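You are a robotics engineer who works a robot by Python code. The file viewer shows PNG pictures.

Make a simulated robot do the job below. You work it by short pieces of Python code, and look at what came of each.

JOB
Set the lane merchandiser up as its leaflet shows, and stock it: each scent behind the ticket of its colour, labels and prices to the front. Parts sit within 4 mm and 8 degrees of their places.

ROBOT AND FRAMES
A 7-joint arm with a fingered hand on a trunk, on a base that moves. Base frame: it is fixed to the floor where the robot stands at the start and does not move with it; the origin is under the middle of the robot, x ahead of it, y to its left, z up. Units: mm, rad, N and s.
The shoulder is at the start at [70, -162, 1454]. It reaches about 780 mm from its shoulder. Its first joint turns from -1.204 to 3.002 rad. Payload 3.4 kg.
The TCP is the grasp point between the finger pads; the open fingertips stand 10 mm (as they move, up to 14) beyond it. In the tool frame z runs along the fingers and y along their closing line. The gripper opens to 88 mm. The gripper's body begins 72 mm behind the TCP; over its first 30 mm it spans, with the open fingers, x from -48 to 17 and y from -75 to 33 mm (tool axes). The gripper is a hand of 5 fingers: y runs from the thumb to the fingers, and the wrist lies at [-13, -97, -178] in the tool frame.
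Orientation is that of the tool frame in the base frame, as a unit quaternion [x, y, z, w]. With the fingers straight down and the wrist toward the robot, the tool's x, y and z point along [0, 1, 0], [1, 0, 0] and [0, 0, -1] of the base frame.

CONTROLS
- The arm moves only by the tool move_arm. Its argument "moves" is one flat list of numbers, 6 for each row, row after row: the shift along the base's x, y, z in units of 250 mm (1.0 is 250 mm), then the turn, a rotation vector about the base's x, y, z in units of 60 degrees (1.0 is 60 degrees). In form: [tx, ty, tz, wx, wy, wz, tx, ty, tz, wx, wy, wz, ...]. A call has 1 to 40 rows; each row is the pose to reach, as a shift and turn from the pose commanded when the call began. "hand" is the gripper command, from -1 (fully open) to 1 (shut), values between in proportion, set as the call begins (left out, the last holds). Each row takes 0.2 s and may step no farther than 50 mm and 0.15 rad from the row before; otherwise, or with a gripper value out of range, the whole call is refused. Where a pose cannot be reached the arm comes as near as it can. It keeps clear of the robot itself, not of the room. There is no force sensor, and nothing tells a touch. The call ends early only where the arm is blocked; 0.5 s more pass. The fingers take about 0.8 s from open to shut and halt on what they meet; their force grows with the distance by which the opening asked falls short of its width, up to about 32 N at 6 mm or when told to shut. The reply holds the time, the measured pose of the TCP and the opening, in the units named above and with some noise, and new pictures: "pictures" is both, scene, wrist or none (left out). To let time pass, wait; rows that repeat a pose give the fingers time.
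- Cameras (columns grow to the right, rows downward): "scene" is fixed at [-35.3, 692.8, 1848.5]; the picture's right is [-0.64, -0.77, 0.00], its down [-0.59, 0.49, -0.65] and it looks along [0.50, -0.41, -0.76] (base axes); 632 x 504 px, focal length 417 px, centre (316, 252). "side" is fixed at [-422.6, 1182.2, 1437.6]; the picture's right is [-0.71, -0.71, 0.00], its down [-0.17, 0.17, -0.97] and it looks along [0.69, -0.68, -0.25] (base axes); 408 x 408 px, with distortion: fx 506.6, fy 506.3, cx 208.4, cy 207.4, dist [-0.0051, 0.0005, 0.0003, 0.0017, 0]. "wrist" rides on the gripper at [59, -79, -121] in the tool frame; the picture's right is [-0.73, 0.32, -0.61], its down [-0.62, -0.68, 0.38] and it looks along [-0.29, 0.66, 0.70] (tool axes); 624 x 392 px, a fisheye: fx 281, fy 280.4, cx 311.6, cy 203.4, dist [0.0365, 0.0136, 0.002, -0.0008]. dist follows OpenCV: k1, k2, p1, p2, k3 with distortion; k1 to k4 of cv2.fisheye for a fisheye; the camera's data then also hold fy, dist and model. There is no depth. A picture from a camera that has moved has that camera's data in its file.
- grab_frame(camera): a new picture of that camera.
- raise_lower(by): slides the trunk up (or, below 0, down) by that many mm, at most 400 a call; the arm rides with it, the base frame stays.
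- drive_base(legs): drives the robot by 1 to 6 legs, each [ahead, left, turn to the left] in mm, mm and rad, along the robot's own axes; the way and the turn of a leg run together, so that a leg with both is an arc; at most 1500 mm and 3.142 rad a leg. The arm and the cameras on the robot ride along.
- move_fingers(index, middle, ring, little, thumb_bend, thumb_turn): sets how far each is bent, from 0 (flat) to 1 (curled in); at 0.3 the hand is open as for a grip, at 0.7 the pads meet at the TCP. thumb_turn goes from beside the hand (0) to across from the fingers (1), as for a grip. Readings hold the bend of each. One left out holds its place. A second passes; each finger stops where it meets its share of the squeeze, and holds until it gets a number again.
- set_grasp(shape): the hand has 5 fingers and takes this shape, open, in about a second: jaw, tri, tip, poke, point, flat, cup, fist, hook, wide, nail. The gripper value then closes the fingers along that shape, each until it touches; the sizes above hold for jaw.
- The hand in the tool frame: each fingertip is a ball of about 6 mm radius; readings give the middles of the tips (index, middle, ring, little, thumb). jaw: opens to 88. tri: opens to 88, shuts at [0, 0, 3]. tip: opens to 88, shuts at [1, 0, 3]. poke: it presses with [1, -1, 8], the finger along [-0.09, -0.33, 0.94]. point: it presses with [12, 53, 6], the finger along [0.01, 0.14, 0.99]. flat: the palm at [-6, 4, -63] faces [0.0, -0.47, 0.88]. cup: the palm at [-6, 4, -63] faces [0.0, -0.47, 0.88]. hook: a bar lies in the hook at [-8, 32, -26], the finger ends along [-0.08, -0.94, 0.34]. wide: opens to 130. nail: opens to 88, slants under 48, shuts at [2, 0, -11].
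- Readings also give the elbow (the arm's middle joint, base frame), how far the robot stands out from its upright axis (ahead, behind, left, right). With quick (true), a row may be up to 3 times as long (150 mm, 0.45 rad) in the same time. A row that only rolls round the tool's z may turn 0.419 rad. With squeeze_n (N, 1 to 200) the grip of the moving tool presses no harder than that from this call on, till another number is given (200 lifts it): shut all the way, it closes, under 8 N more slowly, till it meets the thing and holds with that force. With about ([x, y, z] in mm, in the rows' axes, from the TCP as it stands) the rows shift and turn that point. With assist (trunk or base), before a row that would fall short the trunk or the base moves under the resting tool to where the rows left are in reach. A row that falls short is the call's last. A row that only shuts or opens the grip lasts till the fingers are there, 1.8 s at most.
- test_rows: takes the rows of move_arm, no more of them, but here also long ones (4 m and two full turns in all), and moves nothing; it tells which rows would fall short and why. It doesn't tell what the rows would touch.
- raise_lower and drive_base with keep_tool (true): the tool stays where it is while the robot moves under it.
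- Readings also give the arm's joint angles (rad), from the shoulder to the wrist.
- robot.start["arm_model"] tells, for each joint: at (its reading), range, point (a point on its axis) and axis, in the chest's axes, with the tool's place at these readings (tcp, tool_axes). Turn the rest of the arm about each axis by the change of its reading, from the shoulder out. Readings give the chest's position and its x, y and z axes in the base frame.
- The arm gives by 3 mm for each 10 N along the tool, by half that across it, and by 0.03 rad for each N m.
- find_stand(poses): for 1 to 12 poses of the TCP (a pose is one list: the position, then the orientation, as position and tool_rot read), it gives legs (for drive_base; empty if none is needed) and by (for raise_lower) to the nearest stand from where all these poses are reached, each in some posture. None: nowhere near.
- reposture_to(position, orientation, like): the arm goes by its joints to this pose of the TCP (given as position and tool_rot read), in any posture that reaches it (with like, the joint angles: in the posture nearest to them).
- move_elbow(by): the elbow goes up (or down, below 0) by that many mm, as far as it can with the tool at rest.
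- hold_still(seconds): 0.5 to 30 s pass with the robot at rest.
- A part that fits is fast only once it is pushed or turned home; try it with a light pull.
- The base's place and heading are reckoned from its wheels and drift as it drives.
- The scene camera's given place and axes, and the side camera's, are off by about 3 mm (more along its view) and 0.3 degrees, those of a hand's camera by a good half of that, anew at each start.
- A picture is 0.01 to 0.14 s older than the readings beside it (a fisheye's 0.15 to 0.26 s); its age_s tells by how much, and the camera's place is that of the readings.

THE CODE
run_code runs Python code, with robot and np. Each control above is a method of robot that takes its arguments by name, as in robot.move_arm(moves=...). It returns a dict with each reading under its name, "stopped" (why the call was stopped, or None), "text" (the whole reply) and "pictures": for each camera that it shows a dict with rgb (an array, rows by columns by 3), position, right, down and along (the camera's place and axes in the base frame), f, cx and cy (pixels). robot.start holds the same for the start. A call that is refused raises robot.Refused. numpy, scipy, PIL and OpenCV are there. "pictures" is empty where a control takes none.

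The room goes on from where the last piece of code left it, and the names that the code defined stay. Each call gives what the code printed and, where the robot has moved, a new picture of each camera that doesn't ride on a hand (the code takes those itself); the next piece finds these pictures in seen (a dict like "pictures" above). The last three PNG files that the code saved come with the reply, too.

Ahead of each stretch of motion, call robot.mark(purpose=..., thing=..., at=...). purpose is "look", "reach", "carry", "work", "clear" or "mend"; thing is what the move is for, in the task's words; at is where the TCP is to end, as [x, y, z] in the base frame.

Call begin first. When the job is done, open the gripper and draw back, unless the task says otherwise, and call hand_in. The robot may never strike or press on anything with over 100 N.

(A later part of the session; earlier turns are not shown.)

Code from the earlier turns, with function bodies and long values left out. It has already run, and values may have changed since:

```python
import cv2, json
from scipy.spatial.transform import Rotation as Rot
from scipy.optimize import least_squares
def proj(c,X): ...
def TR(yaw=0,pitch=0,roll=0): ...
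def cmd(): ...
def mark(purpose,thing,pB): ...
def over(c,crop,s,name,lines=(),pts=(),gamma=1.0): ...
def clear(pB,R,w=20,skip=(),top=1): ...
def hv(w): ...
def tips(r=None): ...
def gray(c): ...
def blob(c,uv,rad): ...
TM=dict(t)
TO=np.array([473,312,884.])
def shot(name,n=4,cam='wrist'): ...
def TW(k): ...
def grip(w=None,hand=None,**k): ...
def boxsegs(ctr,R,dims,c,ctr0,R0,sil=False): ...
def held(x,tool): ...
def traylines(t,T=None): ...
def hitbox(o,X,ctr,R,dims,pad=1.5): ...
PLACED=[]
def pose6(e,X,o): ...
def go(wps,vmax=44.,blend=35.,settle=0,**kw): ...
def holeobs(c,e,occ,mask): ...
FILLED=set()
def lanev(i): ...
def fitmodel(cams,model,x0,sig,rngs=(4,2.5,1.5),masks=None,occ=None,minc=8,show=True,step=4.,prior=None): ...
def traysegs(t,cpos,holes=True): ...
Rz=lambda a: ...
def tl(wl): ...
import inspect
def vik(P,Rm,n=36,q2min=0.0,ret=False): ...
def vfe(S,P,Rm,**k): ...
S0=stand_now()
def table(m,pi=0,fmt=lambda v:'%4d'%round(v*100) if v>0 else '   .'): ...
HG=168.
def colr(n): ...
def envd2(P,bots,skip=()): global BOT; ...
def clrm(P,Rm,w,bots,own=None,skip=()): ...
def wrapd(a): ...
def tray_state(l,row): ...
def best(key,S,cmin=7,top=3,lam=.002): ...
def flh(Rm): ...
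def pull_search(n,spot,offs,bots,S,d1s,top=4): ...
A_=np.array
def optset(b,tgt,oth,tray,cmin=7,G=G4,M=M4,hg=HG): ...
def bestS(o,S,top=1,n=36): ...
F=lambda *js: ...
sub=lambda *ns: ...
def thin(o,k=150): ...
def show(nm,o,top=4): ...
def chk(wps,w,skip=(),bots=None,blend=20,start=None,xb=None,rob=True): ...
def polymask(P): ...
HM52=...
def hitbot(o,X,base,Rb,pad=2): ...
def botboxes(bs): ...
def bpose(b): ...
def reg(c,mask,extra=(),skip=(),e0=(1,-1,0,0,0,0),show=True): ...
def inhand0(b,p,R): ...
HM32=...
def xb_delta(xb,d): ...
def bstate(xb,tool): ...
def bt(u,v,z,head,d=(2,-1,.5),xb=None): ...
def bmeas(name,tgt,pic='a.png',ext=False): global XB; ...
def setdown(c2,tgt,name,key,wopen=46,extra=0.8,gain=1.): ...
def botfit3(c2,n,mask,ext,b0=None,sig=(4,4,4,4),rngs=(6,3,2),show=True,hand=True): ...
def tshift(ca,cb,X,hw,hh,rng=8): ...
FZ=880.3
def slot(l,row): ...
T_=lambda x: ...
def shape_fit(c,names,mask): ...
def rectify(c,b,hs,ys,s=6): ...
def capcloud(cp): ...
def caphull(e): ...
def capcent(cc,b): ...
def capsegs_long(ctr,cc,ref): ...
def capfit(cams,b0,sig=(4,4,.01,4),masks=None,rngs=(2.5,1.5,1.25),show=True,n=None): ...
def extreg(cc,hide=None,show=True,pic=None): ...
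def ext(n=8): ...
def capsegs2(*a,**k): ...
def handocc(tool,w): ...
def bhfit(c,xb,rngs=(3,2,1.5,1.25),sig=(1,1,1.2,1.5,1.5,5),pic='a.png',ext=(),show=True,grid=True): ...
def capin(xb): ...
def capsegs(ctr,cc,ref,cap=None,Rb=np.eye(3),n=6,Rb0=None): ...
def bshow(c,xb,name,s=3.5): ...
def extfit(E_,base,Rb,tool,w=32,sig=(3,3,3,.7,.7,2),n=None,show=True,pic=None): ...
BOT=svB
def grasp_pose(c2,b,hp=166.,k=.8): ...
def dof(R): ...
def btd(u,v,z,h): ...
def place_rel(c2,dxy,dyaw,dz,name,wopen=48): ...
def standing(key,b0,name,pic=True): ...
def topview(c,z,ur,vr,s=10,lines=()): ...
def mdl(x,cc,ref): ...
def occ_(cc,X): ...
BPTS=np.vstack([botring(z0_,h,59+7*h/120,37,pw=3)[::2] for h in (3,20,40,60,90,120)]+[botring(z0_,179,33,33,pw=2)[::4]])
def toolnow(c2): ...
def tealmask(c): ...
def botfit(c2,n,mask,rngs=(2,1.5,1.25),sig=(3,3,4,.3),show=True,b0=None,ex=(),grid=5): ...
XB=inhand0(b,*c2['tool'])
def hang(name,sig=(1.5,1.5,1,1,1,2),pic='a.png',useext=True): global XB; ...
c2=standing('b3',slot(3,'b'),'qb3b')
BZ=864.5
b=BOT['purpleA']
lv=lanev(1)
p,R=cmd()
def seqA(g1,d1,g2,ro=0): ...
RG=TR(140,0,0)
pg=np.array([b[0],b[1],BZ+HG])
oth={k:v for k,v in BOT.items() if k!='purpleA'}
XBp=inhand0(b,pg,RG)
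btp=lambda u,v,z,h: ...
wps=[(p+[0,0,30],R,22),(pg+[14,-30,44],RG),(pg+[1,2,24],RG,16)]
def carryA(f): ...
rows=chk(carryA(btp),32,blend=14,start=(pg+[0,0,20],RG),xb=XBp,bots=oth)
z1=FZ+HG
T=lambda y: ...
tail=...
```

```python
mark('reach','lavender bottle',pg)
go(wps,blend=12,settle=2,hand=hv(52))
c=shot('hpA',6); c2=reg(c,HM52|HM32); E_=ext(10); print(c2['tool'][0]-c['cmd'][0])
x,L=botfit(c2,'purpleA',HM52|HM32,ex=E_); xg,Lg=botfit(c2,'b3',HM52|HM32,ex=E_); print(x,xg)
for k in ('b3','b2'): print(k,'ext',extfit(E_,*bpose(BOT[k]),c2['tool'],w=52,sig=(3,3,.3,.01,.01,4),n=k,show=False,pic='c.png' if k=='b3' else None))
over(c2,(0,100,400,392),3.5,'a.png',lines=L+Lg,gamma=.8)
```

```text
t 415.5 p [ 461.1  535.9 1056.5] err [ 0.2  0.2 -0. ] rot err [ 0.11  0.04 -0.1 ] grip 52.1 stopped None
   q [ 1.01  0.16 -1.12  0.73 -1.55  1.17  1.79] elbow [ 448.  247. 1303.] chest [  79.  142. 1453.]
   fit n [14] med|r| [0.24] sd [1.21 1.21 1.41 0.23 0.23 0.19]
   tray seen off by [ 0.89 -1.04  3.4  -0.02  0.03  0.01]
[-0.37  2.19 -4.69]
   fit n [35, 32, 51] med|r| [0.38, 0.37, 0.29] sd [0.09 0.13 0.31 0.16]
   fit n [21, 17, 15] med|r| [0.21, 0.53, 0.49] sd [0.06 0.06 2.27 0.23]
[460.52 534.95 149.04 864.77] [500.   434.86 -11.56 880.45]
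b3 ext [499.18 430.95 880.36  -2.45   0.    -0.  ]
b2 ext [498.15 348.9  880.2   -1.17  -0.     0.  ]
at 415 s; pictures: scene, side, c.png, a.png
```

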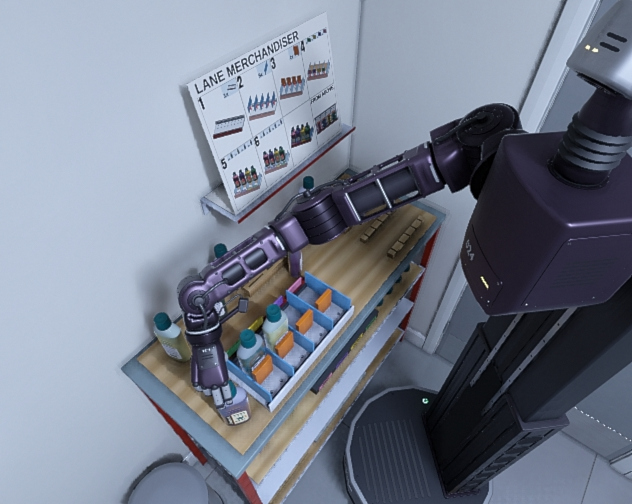

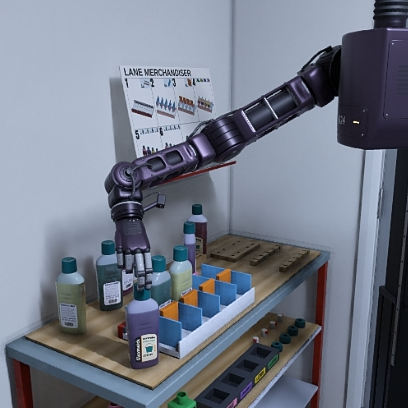

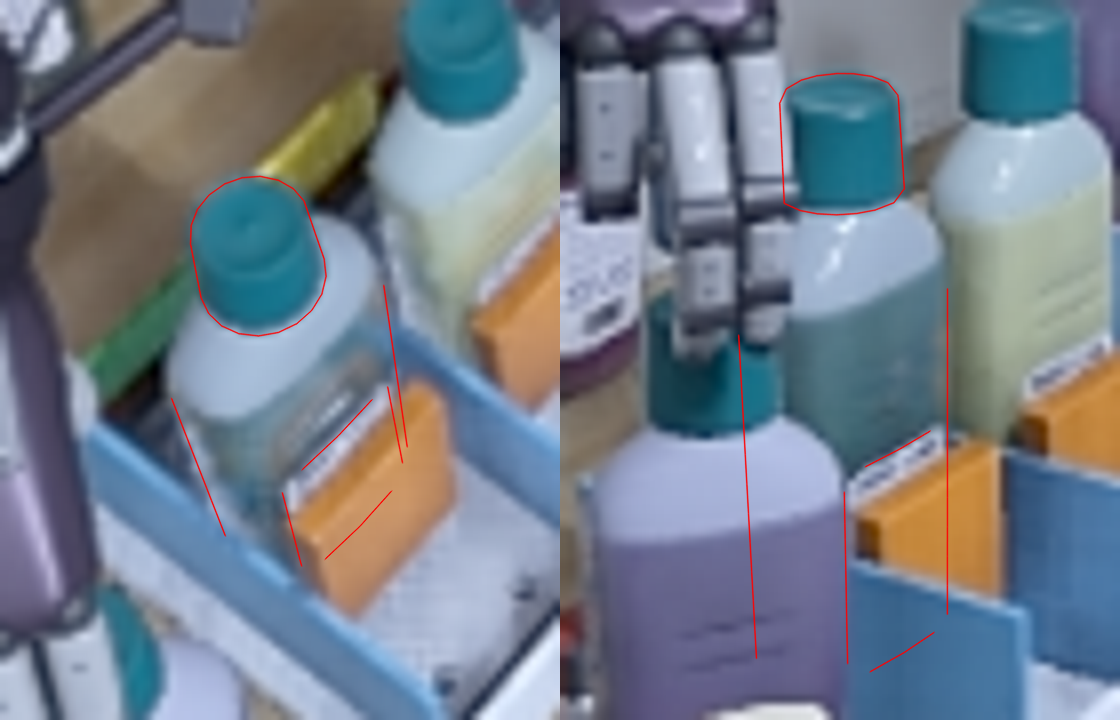

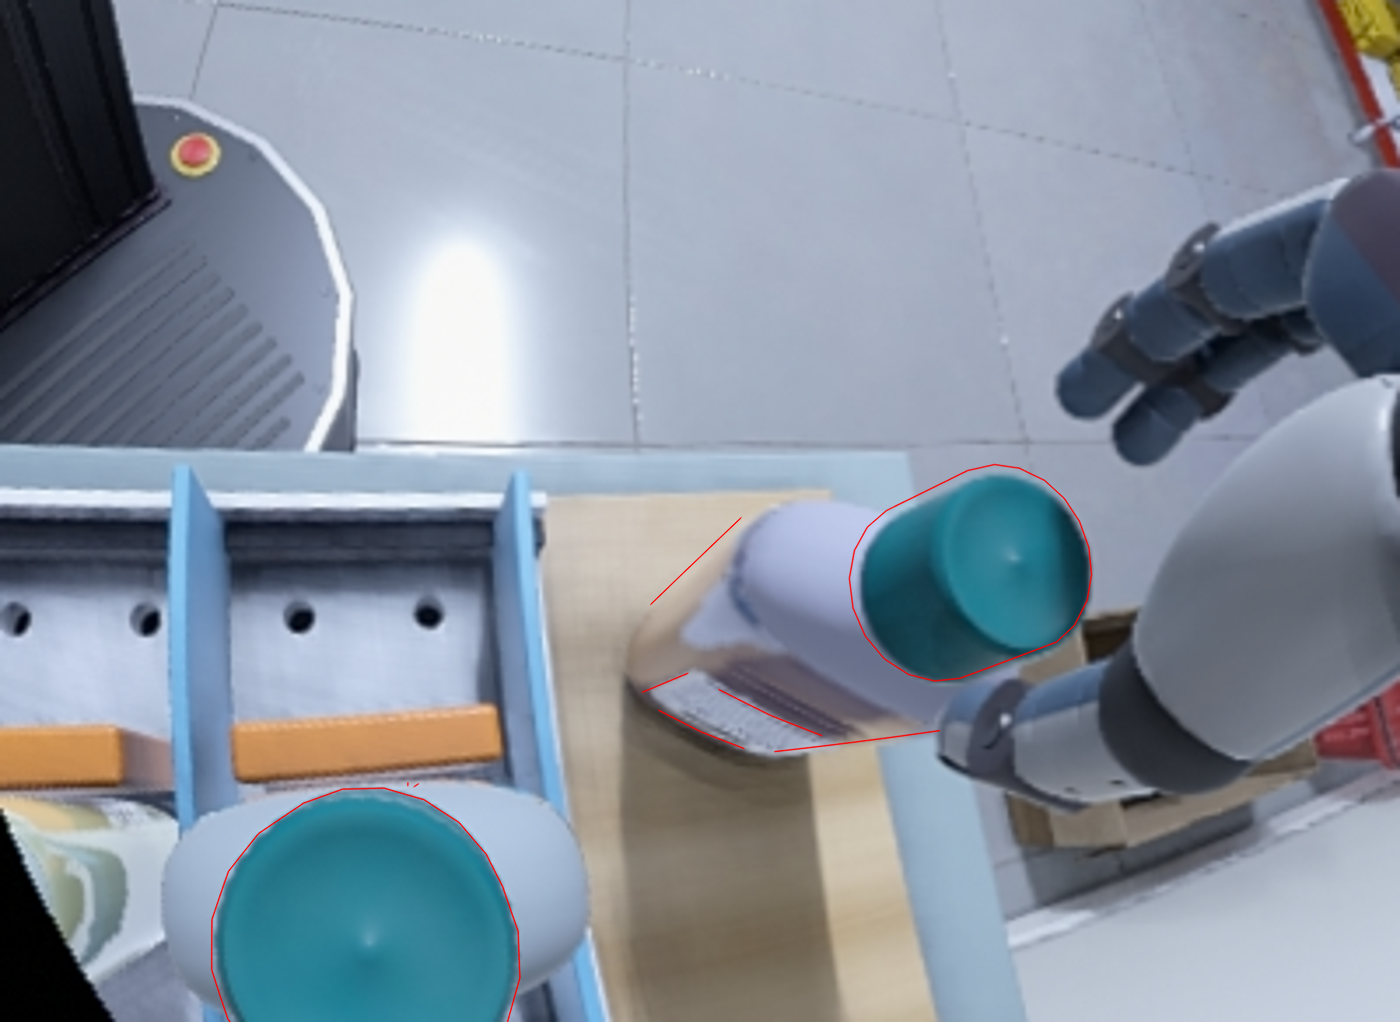

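```python
BOT['b3']=np.array([499.1,431.1,-2.5,FZ]); BOT['b2']=np.array([498.1,349.1,-1.3,FZ])
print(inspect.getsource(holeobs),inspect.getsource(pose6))
def reg(c,mask,extra=(),skip=(),e0=(0.5,1,-1,0,0,0),show=True,caps=True):
    o=c['position'].copy(); boxes=botboxes([bpose(b) for k,b in BOT.items() if k not in skip]+list(extra))
    S=[(s[0]+TO,s[1]+TO,s[2]) for s in traysegs(TM,o)]; n0=len(S)
    for ctr,R,d in PLACED[:5]:
        for s in boxsegs(ctr,R,d,c,ctr,R,True):
            if min(s[0][2],s[1][2])>940: S.append((s[0],s[1],False))
    P0=np.array([s[:2] for s in S])
    def occ(cc,X):
        X2=X-(X-o)/np.linalg.norm(X-o)*(8 if X[2]>935 else 0)
        return any(hitbox(o,X,*b) for b in boxes) or any(hitbox(o,X2,*b) for b in PLACED)
    sig=np.array((3,3,3,.25,.25,.25)); e=np.array(e0,float)
    H=holeobs(c,e,boxes,mask)
    if len(H)>=2:
        X=np.array([h[0] for h in H]); uv=np.array([h[1] for h in H])
        e=least_squares(lambda e_:np.concatenate([(proj(c,pose6(e_,X,o))-uv).ravel()/.5,(e_-e0)/sig]),e,loss='soft_l1').x
    model=lambda e_,cc,ref:[(p_[0],p_[1],s[2]) for p_,s in zip(pose6(e_,P0,o),S)]
    e=fitmodel([c],model,e,sig,rngs=(2.5,1.75,1.5) if len(H)>=2 else (4,2.5,1.5,1.5),masks=[mask],occ=occ,step=6,show=show,prior=np.array(e0,float))
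    Ri=Rot.from_rotvec(np.radians(e[3:])).as_matrix().T; d=dict(c); f=lambda X:Ri@(X-o-e[:3])+o; d['position']=f(o)
    for k in ('right','down','along'): d[k]=Ri@c[k]
    d['tool']=(f(c['tool'][0]),Ri@c['tool'][1]); d['e']=e
    if show: print('   holes',len(H),'tray off by',e,'tool-cmd',d['tool'][0]-c['cmd'][0])
    return d
c2=reg(c,HM52|HM32)
x,L=botfit(c2,'purpleA',HM52|HM32,ex=E_); xg,Lg=botfit(c2,'b3',HM52|HM32,ex=E_); print(x,xg)
over(c2,(0,100,400,392),3.5,'a.png',lines=L+Lg+traylines(TM),gamma=.8)
```

```text
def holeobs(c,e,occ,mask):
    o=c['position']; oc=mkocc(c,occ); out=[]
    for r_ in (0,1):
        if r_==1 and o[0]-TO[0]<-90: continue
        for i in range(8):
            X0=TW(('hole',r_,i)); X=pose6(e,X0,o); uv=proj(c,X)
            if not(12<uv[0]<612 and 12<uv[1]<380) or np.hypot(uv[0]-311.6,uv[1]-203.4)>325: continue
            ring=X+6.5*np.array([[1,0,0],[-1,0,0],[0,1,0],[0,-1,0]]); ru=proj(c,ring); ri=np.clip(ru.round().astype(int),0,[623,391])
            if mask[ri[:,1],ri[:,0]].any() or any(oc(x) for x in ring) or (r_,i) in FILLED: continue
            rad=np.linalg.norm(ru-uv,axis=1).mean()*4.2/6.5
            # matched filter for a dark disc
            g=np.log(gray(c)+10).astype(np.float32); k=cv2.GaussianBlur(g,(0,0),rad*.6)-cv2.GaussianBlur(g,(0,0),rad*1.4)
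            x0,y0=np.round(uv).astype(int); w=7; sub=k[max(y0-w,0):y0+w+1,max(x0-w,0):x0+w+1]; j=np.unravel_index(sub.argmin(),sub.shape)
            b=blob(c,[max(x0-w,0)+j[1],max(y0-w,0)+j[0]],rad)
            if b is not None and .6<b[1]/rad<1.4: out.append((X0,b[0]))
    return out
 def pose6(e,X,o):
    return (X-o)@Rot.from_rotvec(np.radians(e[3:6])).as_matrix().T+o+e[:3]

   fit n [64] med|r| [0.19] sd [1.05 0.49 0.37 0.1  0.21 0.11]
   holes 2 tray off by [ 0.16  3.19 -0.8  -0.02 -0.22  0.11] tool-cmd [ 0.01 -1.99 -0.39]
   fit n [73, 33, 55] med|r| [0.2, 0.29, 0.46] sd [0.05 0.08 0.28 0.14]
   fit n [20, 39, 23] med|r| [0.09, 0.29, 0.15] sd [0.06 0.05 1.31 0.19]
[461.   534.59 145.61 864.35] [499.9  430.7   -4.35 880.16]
at 415 s; pictures: a.png
```

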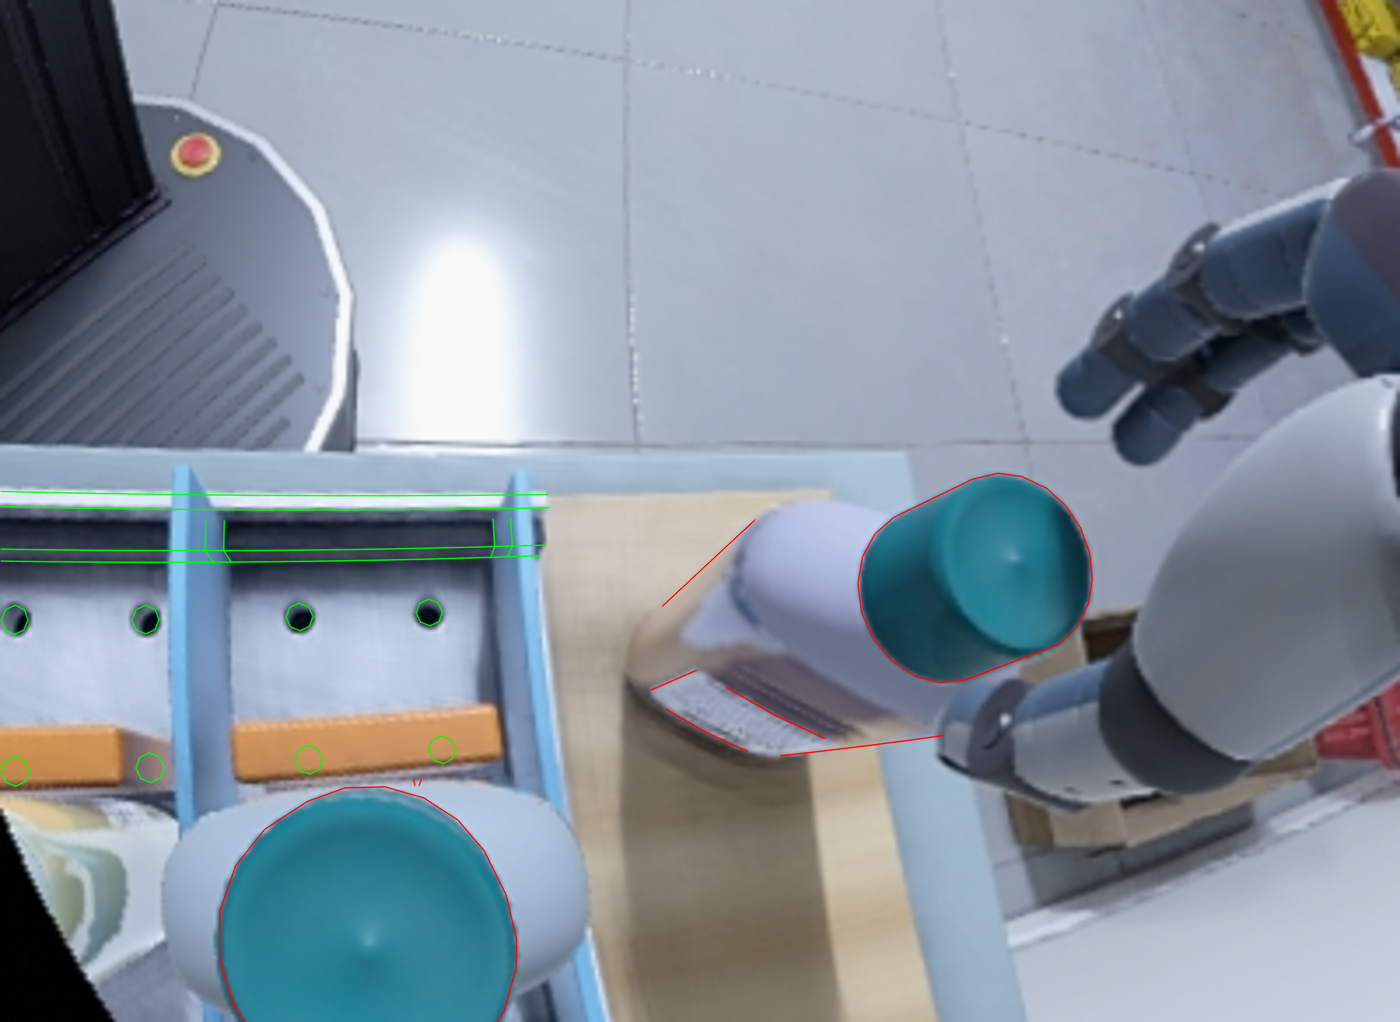

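```python
def topgrab(c2,key,x,hp=166.):
    global XB
    b=np.r_[x[:3],BOT[key][3]]; p,R=grasp_pose(c2,b,hp=hp,k=1.)
    go([(p+R@[0,0,-10],R,14),(p,R,9)],blend=4,settle=1)
    tp=toolnow(c2); XB=inhand0(b,*tp); print('   cap in tool before closing',capin(XB)); BOT.pop(key)
    grip(hand=1,squeeze_n=20); return b,p,R,p-tp[0]
b,p,R,dC=topgrab(c2,'purpleA',x)
R0_=R; Rt0=toolnow(c2)[1]
def btd(u,v,z,h):
    p_,R_=bt(u,v,z,h,(0,0,0)); R_=R_@Rt0.T@R0_; return p_+dC+2*(R0_[:,0]-R_[:,0]),R_
wps=[(p+[0,0,8],R,8)]+carryA(btd); wps[1]=btd(466,540,905,145.6)
rows=chk(wps,32,blend=14,xb=XB)
mark('carry','lavender bottle',[517.5,lanev(1),1049])
go(wps,blend=14,settle=2); tips()
c2=hang('ppA')
```

```text
t 416.8 p [ 459.9  535.4 1034.5] err [-0.6  1.   0.3] rot err [ 0.11  0.04 -0.1 ] grip 52.1 stopped None
   q [ 1.    0.1  -1.11  0.6  -1.54  1.15  1.69] elbow [ 438.  259. 1297.] chest [  79.  142. 1453.]
   cap in tool before closing [-1.9 -0.1  3.6]
   tips [[8.1, 17.9, 3.2], [-7.3, 16.8, 2.7], [-21.3, -5.9, -50.9], [-30.2, -7.2, -55.7], [-0.2, -20.8, 2.7]] bend [0.59, 0.6, 0.98, 0.99, 0.56, 1.0] w 23.5
rows 19 hand (31.7, 'b2') at row 18, ik 0.23 at row 5 bottle (8.0, 'rail') at row 17 forearm axis (92, 'leaflet') | every row is in reach
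t 424.1 p [ 514.6  274.7 1057.3] err [-2.5  2.2  1.3] rot err [-0.33  0.09  0.27] grip 21.8 stopped None
   q [-0.09  0.58 -0.08  2.04 -2.48  1.19  3.01] elbow [ 358.  -42. 1191.] chest [  78.  140. 1454.]
   tips [[8.1, 17.9, 3.2], [-7.3, 16.8, 2.7], [-20.7, -2.5, -55.3], [-30.9, -5.8, -58.7], [-0.2, -20.8, 2.7]] bend [0.59, 0.6, 1.0, 1.0, 0.57, 1.0] w 21.8
   as before [515.74 270.91 888.21  75.33  -0.15   0.35] 
   wrist     [511.49 270.83 887.34  77.21   0.89   0.92] cap [ 514.1  273.5 1053.3] [-0.2  1.   4.5] 
   with ext  [511.84 270.87 886.19  77.08   0.97   1.12] tool-cmd [-3.5  0.1  1.8]
at 424 s; pictures: scene, side, a.png, c.png
```

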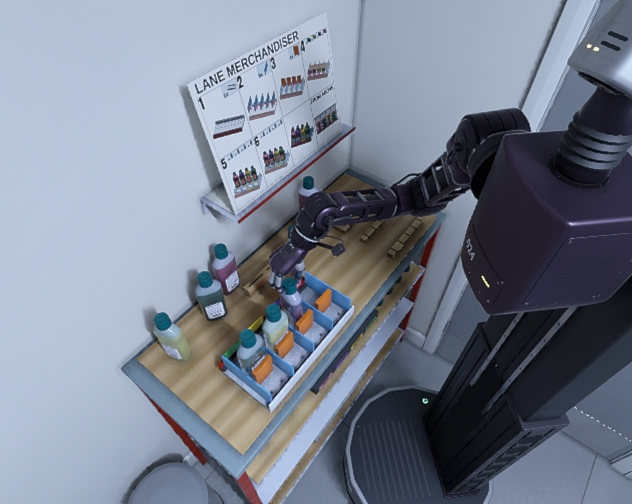

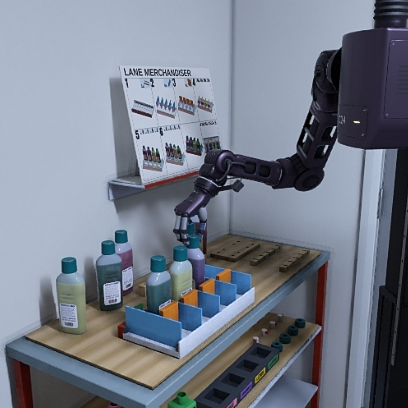

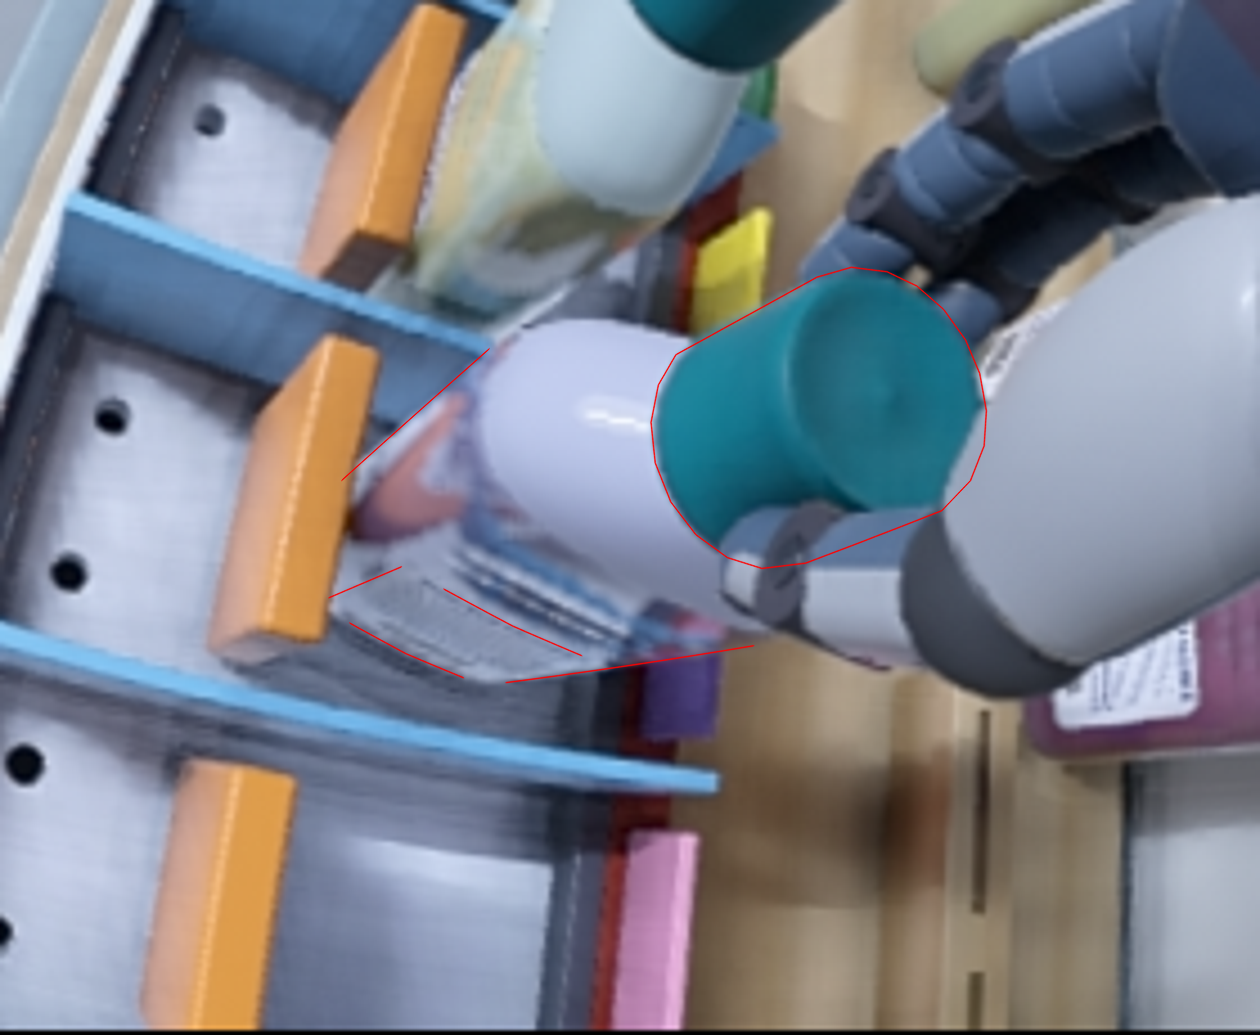

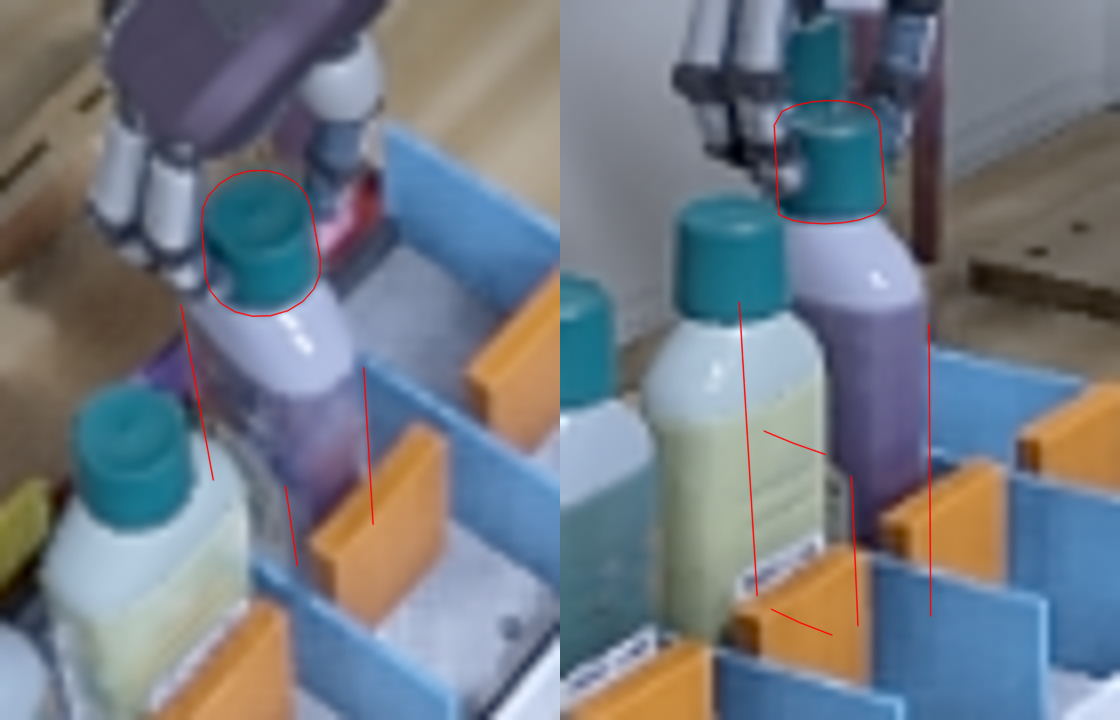

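```python
place_rel(c2,(4.5,1.5),0,6.0,'lavender bottle',wopen=54)
c2=standing('p1',[516.5,272.5,77,FZ],'qpA',pic=False); b=BOT['p1']
p,R=cmd(); RG=TR(147,0,0); pg=np.array([b[0],b[1],FZ+HG])
wps=[(p+[0,0,24],Rz(6)@R),(pg+[1,0,27],TR(110,0,0)),(pg+[1,0,24],RG)]
rows=chk(wps,54,blend=12)
print(tl(wps+[(pg,RG),(pg+[0,0,6],Rz(-40)@RG),(A_([498.3,lanev(1),FZ+HG+5]),Rz(-b[2])@RG),(A_([498.3,lanev(1),FZ+HG]),Rz(-b[2]-2)@RG)]))
```

```text
left over [-1.5  1.2]
t 425.6 p [ 518.8  277.  1049.7] err [-1.3  1.8  0.9] rot err [-0.11  0.03  0.27] grip 22.0 stopped None
   q [-0.08  0.54 -0.06  2.   -2.48  1.19  2.96] elbow [ 353.  -32. 1185.] chest [  77.  139. 1455.]
   tips [[8.1, 32.6, 3.2], [-6.7, 32.8, 3.0], [-21.3, -6.2, -48.0], [-30.7, -6.8, -52.7], [-0.3, -34.6, 1.7]] bend [0.45, 0.46, 0.96, 0.97, 0.46, 0.99] w 53.4
   joint [515.93 273.99  76.66 880.49] wrist [515.58 273.74  77.37 880.78] ext [517.27 273.67 880.25  79.83] tool-cmd [-3.63  0.43  1.03]
rows 12 hand (6.1, 'p1') at row 0, ik 0.24 at row 11 forearm axis (90, 'leaflet') | every row is in reach
every row is in reach
at 427 s; pictures: scene, side
```

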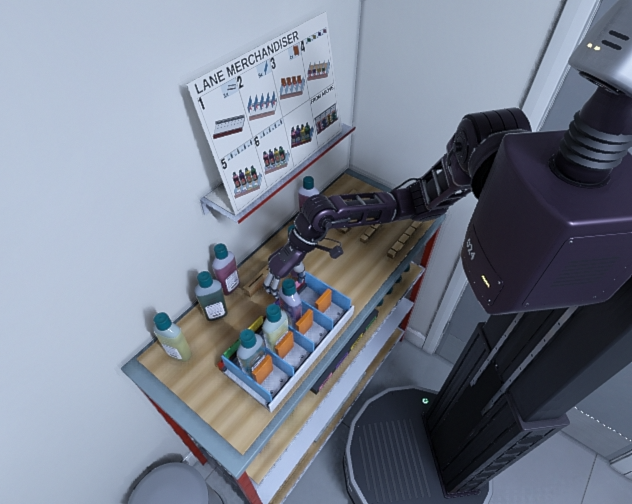

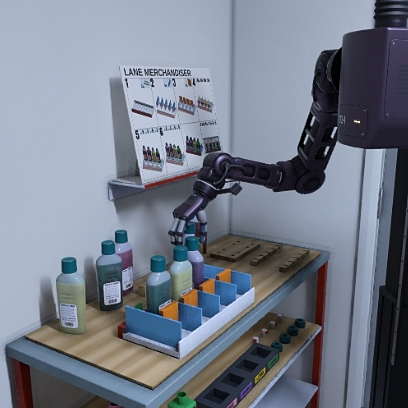

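```python
RG=TR(150,0,0); wps=[(p+[0,0,24],Rz(6)@R),(pg+[1,0,27],TR(110,0,0)),(pg+[1,0,24],RG)]
mark('reach','lavender bottle',pg); go(wps,blend=12,settle=2)
c=shot('hp1',6); c2=reg(c,HM52|HM32); E_=ext(10)
x,L=botfit(c2,'p1',HM52|HM32,ex=E_); print(x)
over(c2,(0,100,400,392),3.5,'a.png',lines=L+traylines(TM),gamma=.8)
print(extfit(E_,*bpose(x),c2['tool'],w=54,sig=(3,3,.3,.01,.01,4),n='p1',show=False,pic='c.png'))
```

```text
t 430.0 p [ 516.7  274.  1071.7] err [-0.2  0.  -0.6] rot err [-0.09  0.21 -0.34] grip 53.5 stopped None
   q [ 0.61  0.91 -0.85  1.54 -1.44  1.36  1.65] elbow [ 494.    4. 1295.] chest [  79.  140. 1453.]
   fit n [169] med|r| [0.15] sd [0.82 0.46 0.31 0.1  0.15 0.03]
   holes 0 tray off by [ 0.16  0.16 -2.18  0.18 -0.04 -0.01] tool-cmd [0.01 1.37 2.3 ]
   fit n [61, 6, 17] med|r| [0.36, 0.69, 0.44] sd [0.11 0.14 0.52 0.22]
[515.29 279.33  79.95 880.46]
[516.57 273.77 880.36  79.63  -0.    -0.  ]
at 430 s; pictures: scene, side, a.png, c.png
```

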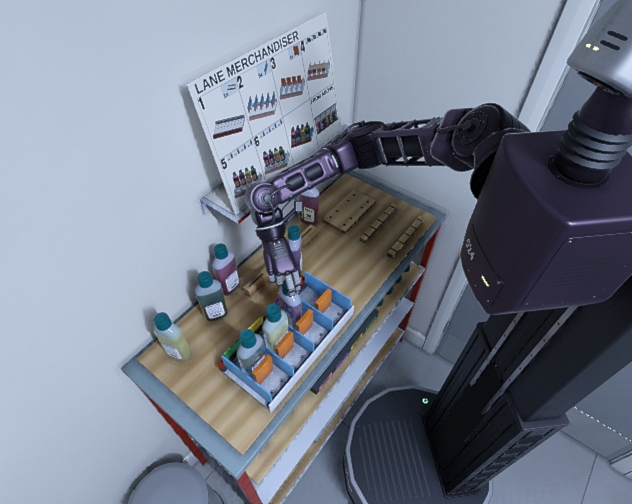

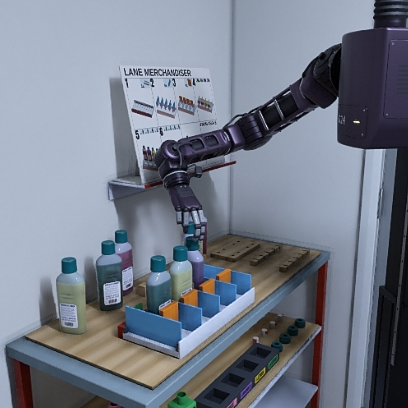

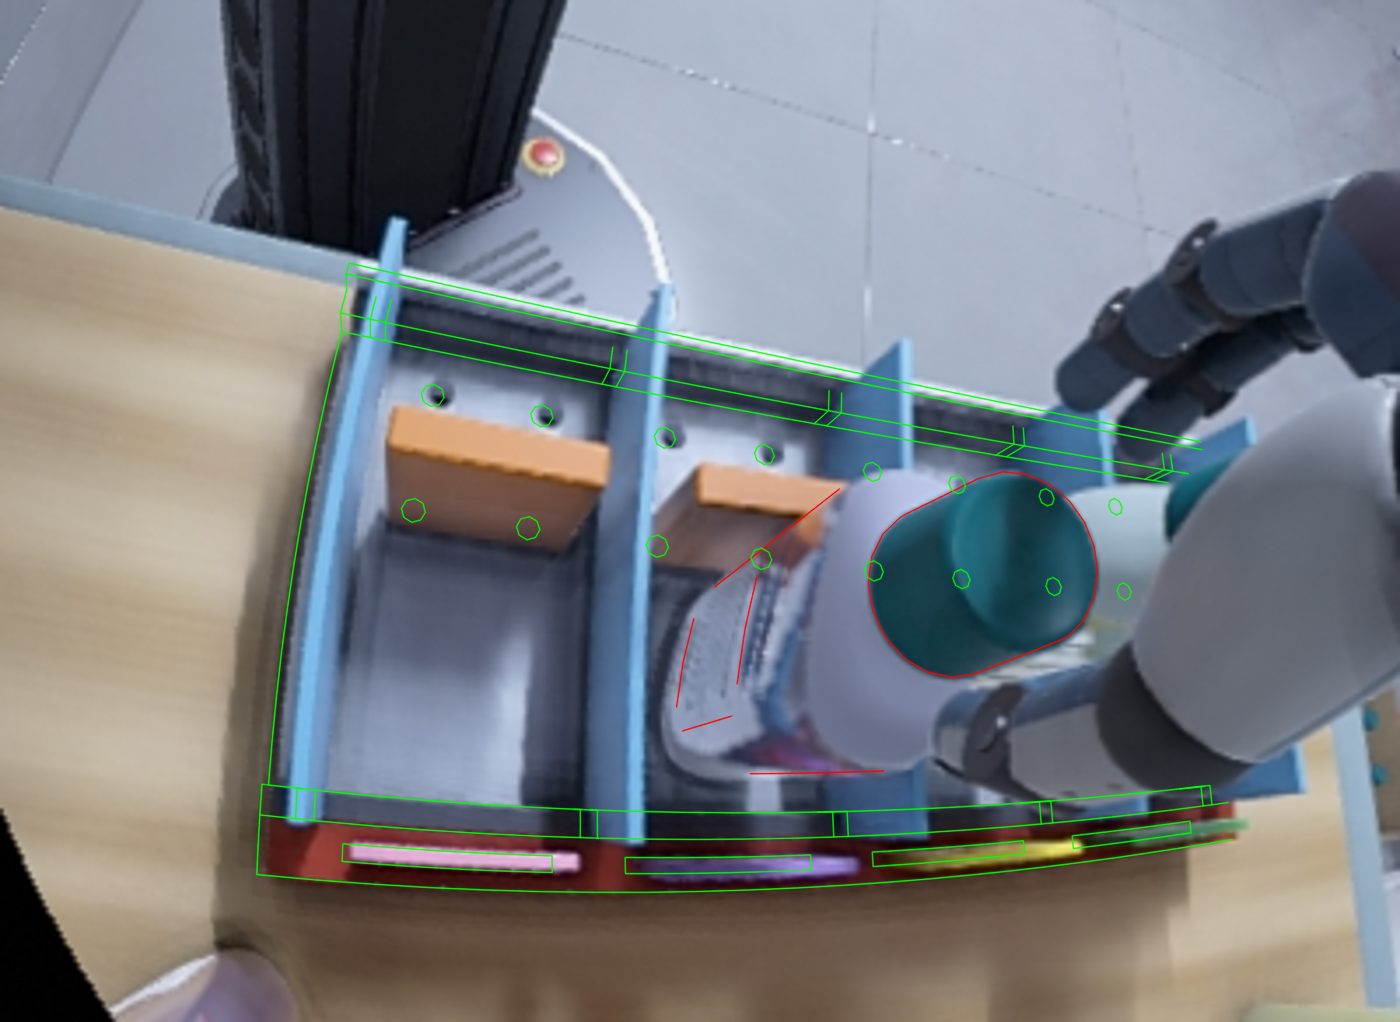

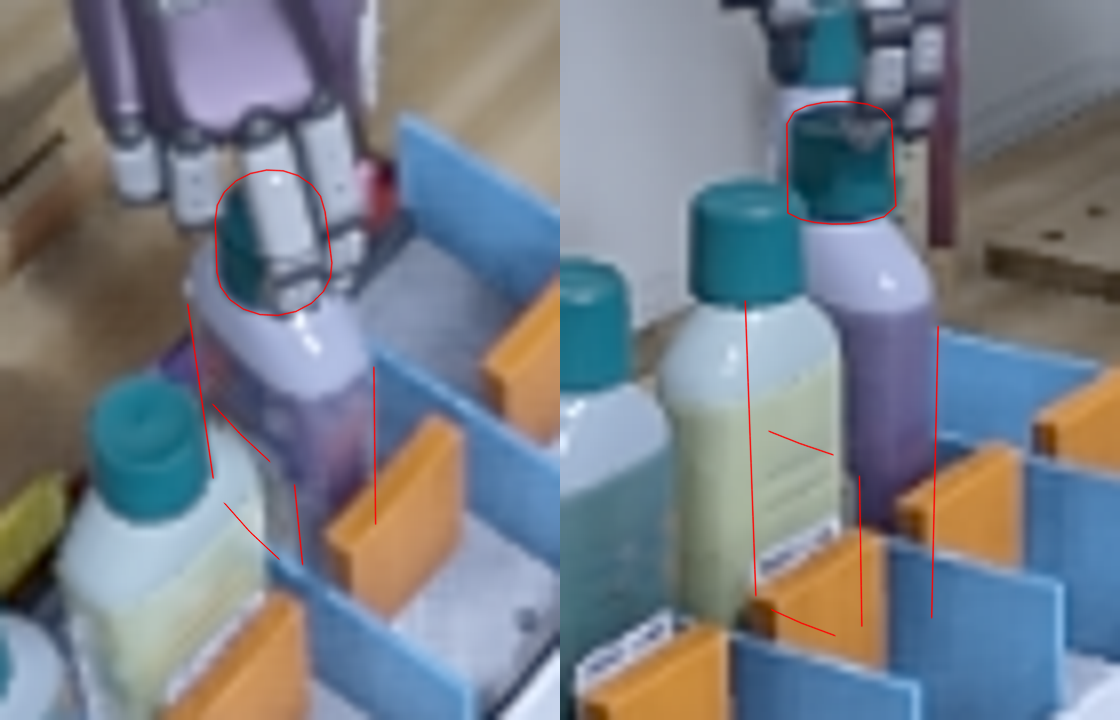

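```python
def holeobs2(c,e,boxes,mask):
    o=c['position']; oc=lambda X:any(hitbox(o,X,*b,pad=0) for b in list(boxes)+PLACED); out=[]; g=np.log(gray(c)+10).astype(np.float32)
    for i in range(8):
        X0=TW(('hole',1,i)) if (1,i) not in FILLED else TW(('hole',0,i)); X=pose6(e,X0,o); uv=proj(c,X)
        if not(12<uv[0]<612 and 12<uv[1]<380) or np.hypot(uv[0]-311.6,uv[1]-203.4)>325: continue
        ring=X0+5*np.array([[1,0,0],[-1,0,0],[0,1,0],[0,-1,0]]); ru=proj(c,pose6(e,ring,o)); ri=np.clip(ru.round().astype(int),0,[623,391])
        if mask[ri[:,1],ri[:,0]].any() or any(oc(x) for x in ring) or oc(X0): continue
        rad=np.linalg.norm(ru-uv,axis=1).mean()*4.2/5
        k=cv2.GaussianBlur(g,(0,0),rad*.6)-cv2.GaussianBlur(g,(0,0),rad*1.4)
        x0,y0=np.round(uv).astype(int); w=5; sub=k[max(y0-w,0):y0+w+1,max(x0-w,0):x0+w+1]; j=np.unravel_index(sub.argmin(),sub.shape)
        b=blob(c,[max(x0-w,0)+j[1],max(y0-w,0)+j[0]],rad)
        if b is not None and .6<b[1]/rad<1.4: out.append((X0,b[0]))
    return out
def reg(c,mask,extra=(),skip=(),show=True,known=None):
    o=c['position'].copy(); boxes=botboxes([bpose(b) for k,b in BOT.items() if k not in skip]+list(extra))
    e0=np.r_[-2.3*c['tool'][1][:,0]+[0,.5,-1],0,0,0]
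    S=[(s[0]+TO,s[1]+TO,s[2]) for s in traysegs(TM,o)]
    for ctr,R,d in PLACED[:5]:
        for s in boxsegs(ctr,R,d,c,ctr,R,True):
            if min(s[0][2],s[1][2])>940: S.append((s[0],s[1],False))
    for k in (known or ()):
        S+=[(s[0],s[1],len(s)>2) for s in capsegs2(bpose(BOT[k])[0],c,bpose(BOT[k])[0])]
    P0=np.array([s[:2] for s in S])
    def occ(cc,X):
        u_=(X-o)/np.linalg.norm(X-o)
        if X[2]>1000: return any(hitbox(o,X-u_*45,*b) for b in boxes)
        return any(hitbox(o,X,*b) for b in boxes) or any(hitbox(o,X-u_*(8 if X[2]>935 else 0),*b) for b in PLACED)
    sig=np.array((2,2,2,.2,.2,.2)); e=e0.copy(); H=holeobs2(c,e,boxes,mask)
    if len(H)>=2:
        X=np.array([h[0] for h in H]); uv=np.array([h[1] for h in H])
        e=least_squares(lambda e_:np.concatenate([(proj(c,pose6(e_,X,o))-uv).ravel()/.6,(e_-e0)/sig]),e,loss='soft_l1').x
    model=lambda e_,cc,ref:[(p_[0],p_[1],s[2]) for p_,s in zip(pose6(e_,P0,o),S)]
    e=fitmodel([c],model,e,sig,rngs=(2,1.5,1.5) if len(H)>=2 else (3,2,1.5,1.5),masks=[mask],occ=occ,step=6,show=show,prior=e0)
    Ri=Rot.from_rotvec(np.radians(e[3:])).as_matrix().T; d=dict(c); f=lambda X:Ri@(X-o-e[:3])+o; d['position']=f(o)
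    for k in ('right','down','along'): d[k]=Ri@c[k]
    d['tool']=(f(c['tool'][0]),Ri@c['tool'][1]); d['e']=e
    if show: print('   holes',len(H),'start',e0[:3],'tray off by',e,'tool-cmd',d['tool'][0]-c['cmd'][0])
    return d
BOT['p1']=np.array([516.4,273.8,78.5,FZ])
c2=reg(c,HM52|HM32); x,L=botfit(c2,'p1',HM52|HM32,ex=E_); print(x)
over(c2,(0,100,400,392),3.5,'a.png',lines=L+traylines(TM),gamma=.8)
```

```text
fit n [194] med|r| [0.17] sd [0.67 0.38 0.26 0.08 0.12 0.03]
   holes 4 start [ 1.16  2.49 -1.01] tray off by [ 0.69  5.41 -0.73 -0.25  0.07  0.  ] tool-cmd [-0.28 -2.96  1.43]
   fit n [47, 23, 19] med|r| [0.19, 0.35, 0.3] sd [0.1  0.14 0.52 0.19]
[515.46 274.67  77.58 880.46]
at 430 s; pictures: a.png
```

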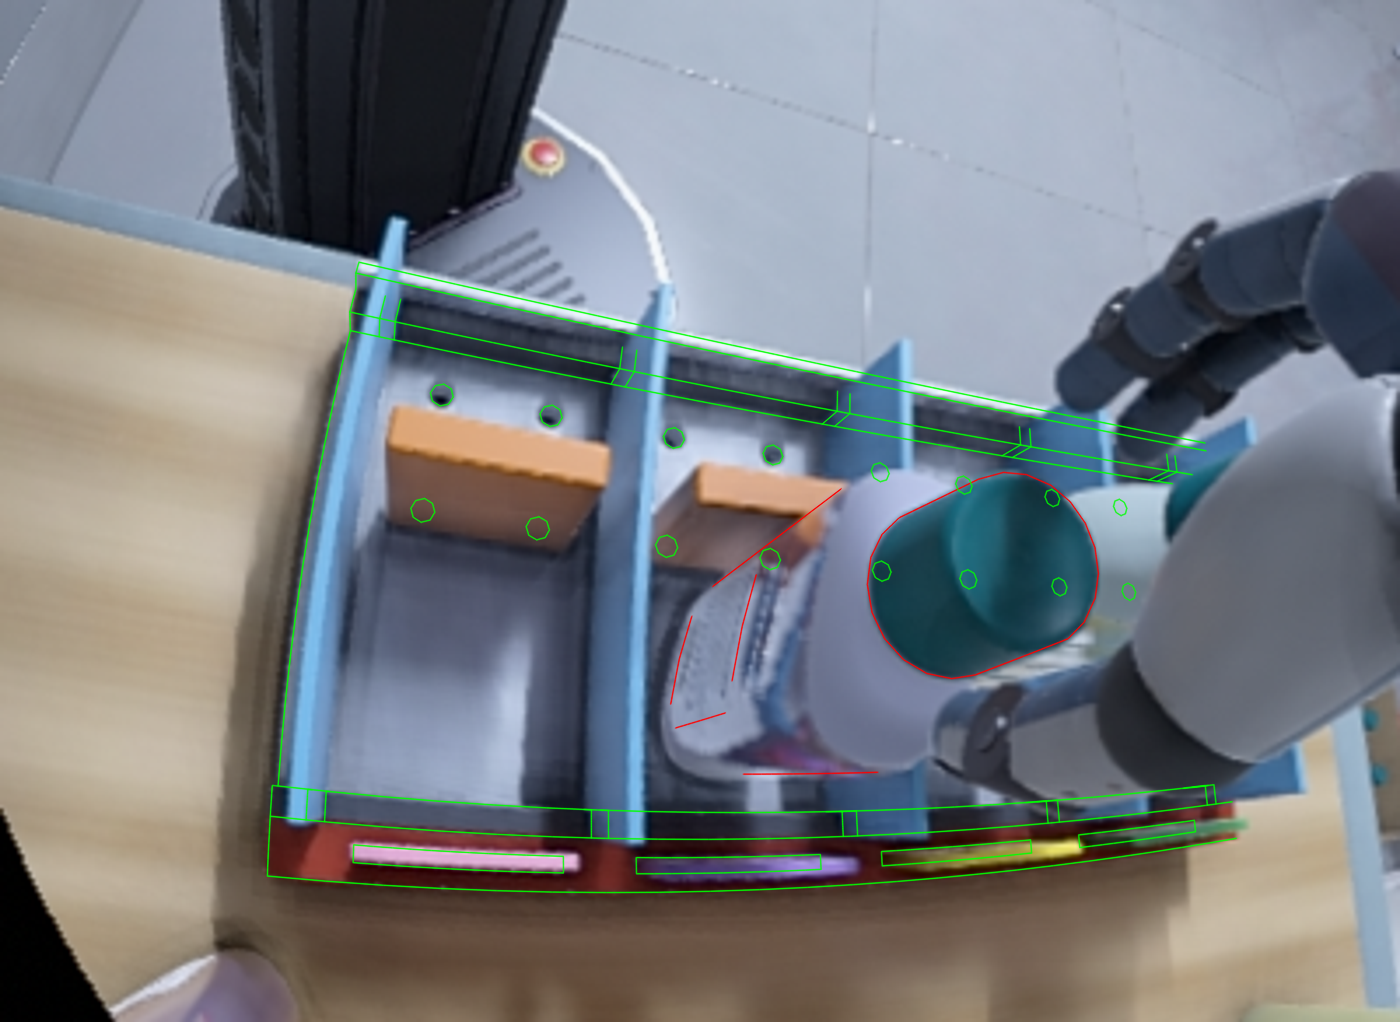

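```python
x[2]=78.5
b,p,R,dC=topgrab(c2,'p1',x); R0_=R; Rt0=toolnow(c2)[1]; dE=np.array([3.5,-.3,-1.]); lv=lanev(1)
def btd(u,v,z,h,t):
    p_,R_=bt(u,v,z,h,(0,0,0)); return p_+dC*(1-t)+dE*t,R_@Rt0.T@R0_
wps=[(p+[0,0,6],R,8),btd(516.5,lv,FZ+7,35,.5),btd(508,lv,FZ+7,9,.9),btd(500,lv,FZ+5.5,0,1)+(20,)]
rows=chk(wps,32,blend=10,xb=XB)
mark('carry','lavender bottle',[498.3,lv,1049]); go(wps,blend=10,settle=2)
c2=hang('pp1')
```

```text
t 431.0 p [ 516.1  277.2 1049.2] err [0.5 1.8 1. ] rot err [-0.04  0.36 -0.4 ] grip 53.5 stopped None
   q [ 0.67  0.91 -1.    1.48 -1.39  1.26  1.59] elbow [ 502.   11. 1302.] chest [  79.  140. 1453.]
   cap in tool before closing [-0.1  0.7  4.9]
   tips [[7.4, 18.4, 2.4], [-7.5, 16.7, 2.8], [-21.1, -6.0, -50.0], [-30.7, -6.3, -55.5], [-0.4, -20.8, 1.7]] bend [0.58, 0.61, 0.98, 0.99, 0.56, 1.0] w 24.7
rows 14 hand (23.2, 'b2') at row 0, ik 0.23 at row 0 bottle (5.2, 'd1') at row 13 forearm axis (77, 'shelf') | every row is in reach
t 436.4 p [ 502.9  271.3 1057.3] err [-0.3 -0.6  1.5] rot err [ 0.03  0.11 -0.12] grip 23.2 stopped None
   q [-0.12  0.59 -0.09  2.07 -2.47  1.18  3.01] elbow [ 356.  -49. 1195.] chest [  79.  140. 1453.]
   as before [500.7  271.37 886.84   0.37   0.07   0.03] 
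   wrist     [502.73 267.84 888.59   1.81  -0.67   1.35] cap [ 500.8  271.8 1054.5] [0.1 1.  3.2] 
   with ext  [502.66 267.76 888.55   1.71  -0.63   1.4 ] tool-cmd [-2.6 -1.1  2. ]
at 436 s; pictures: scene, side, a.png, c.png
```

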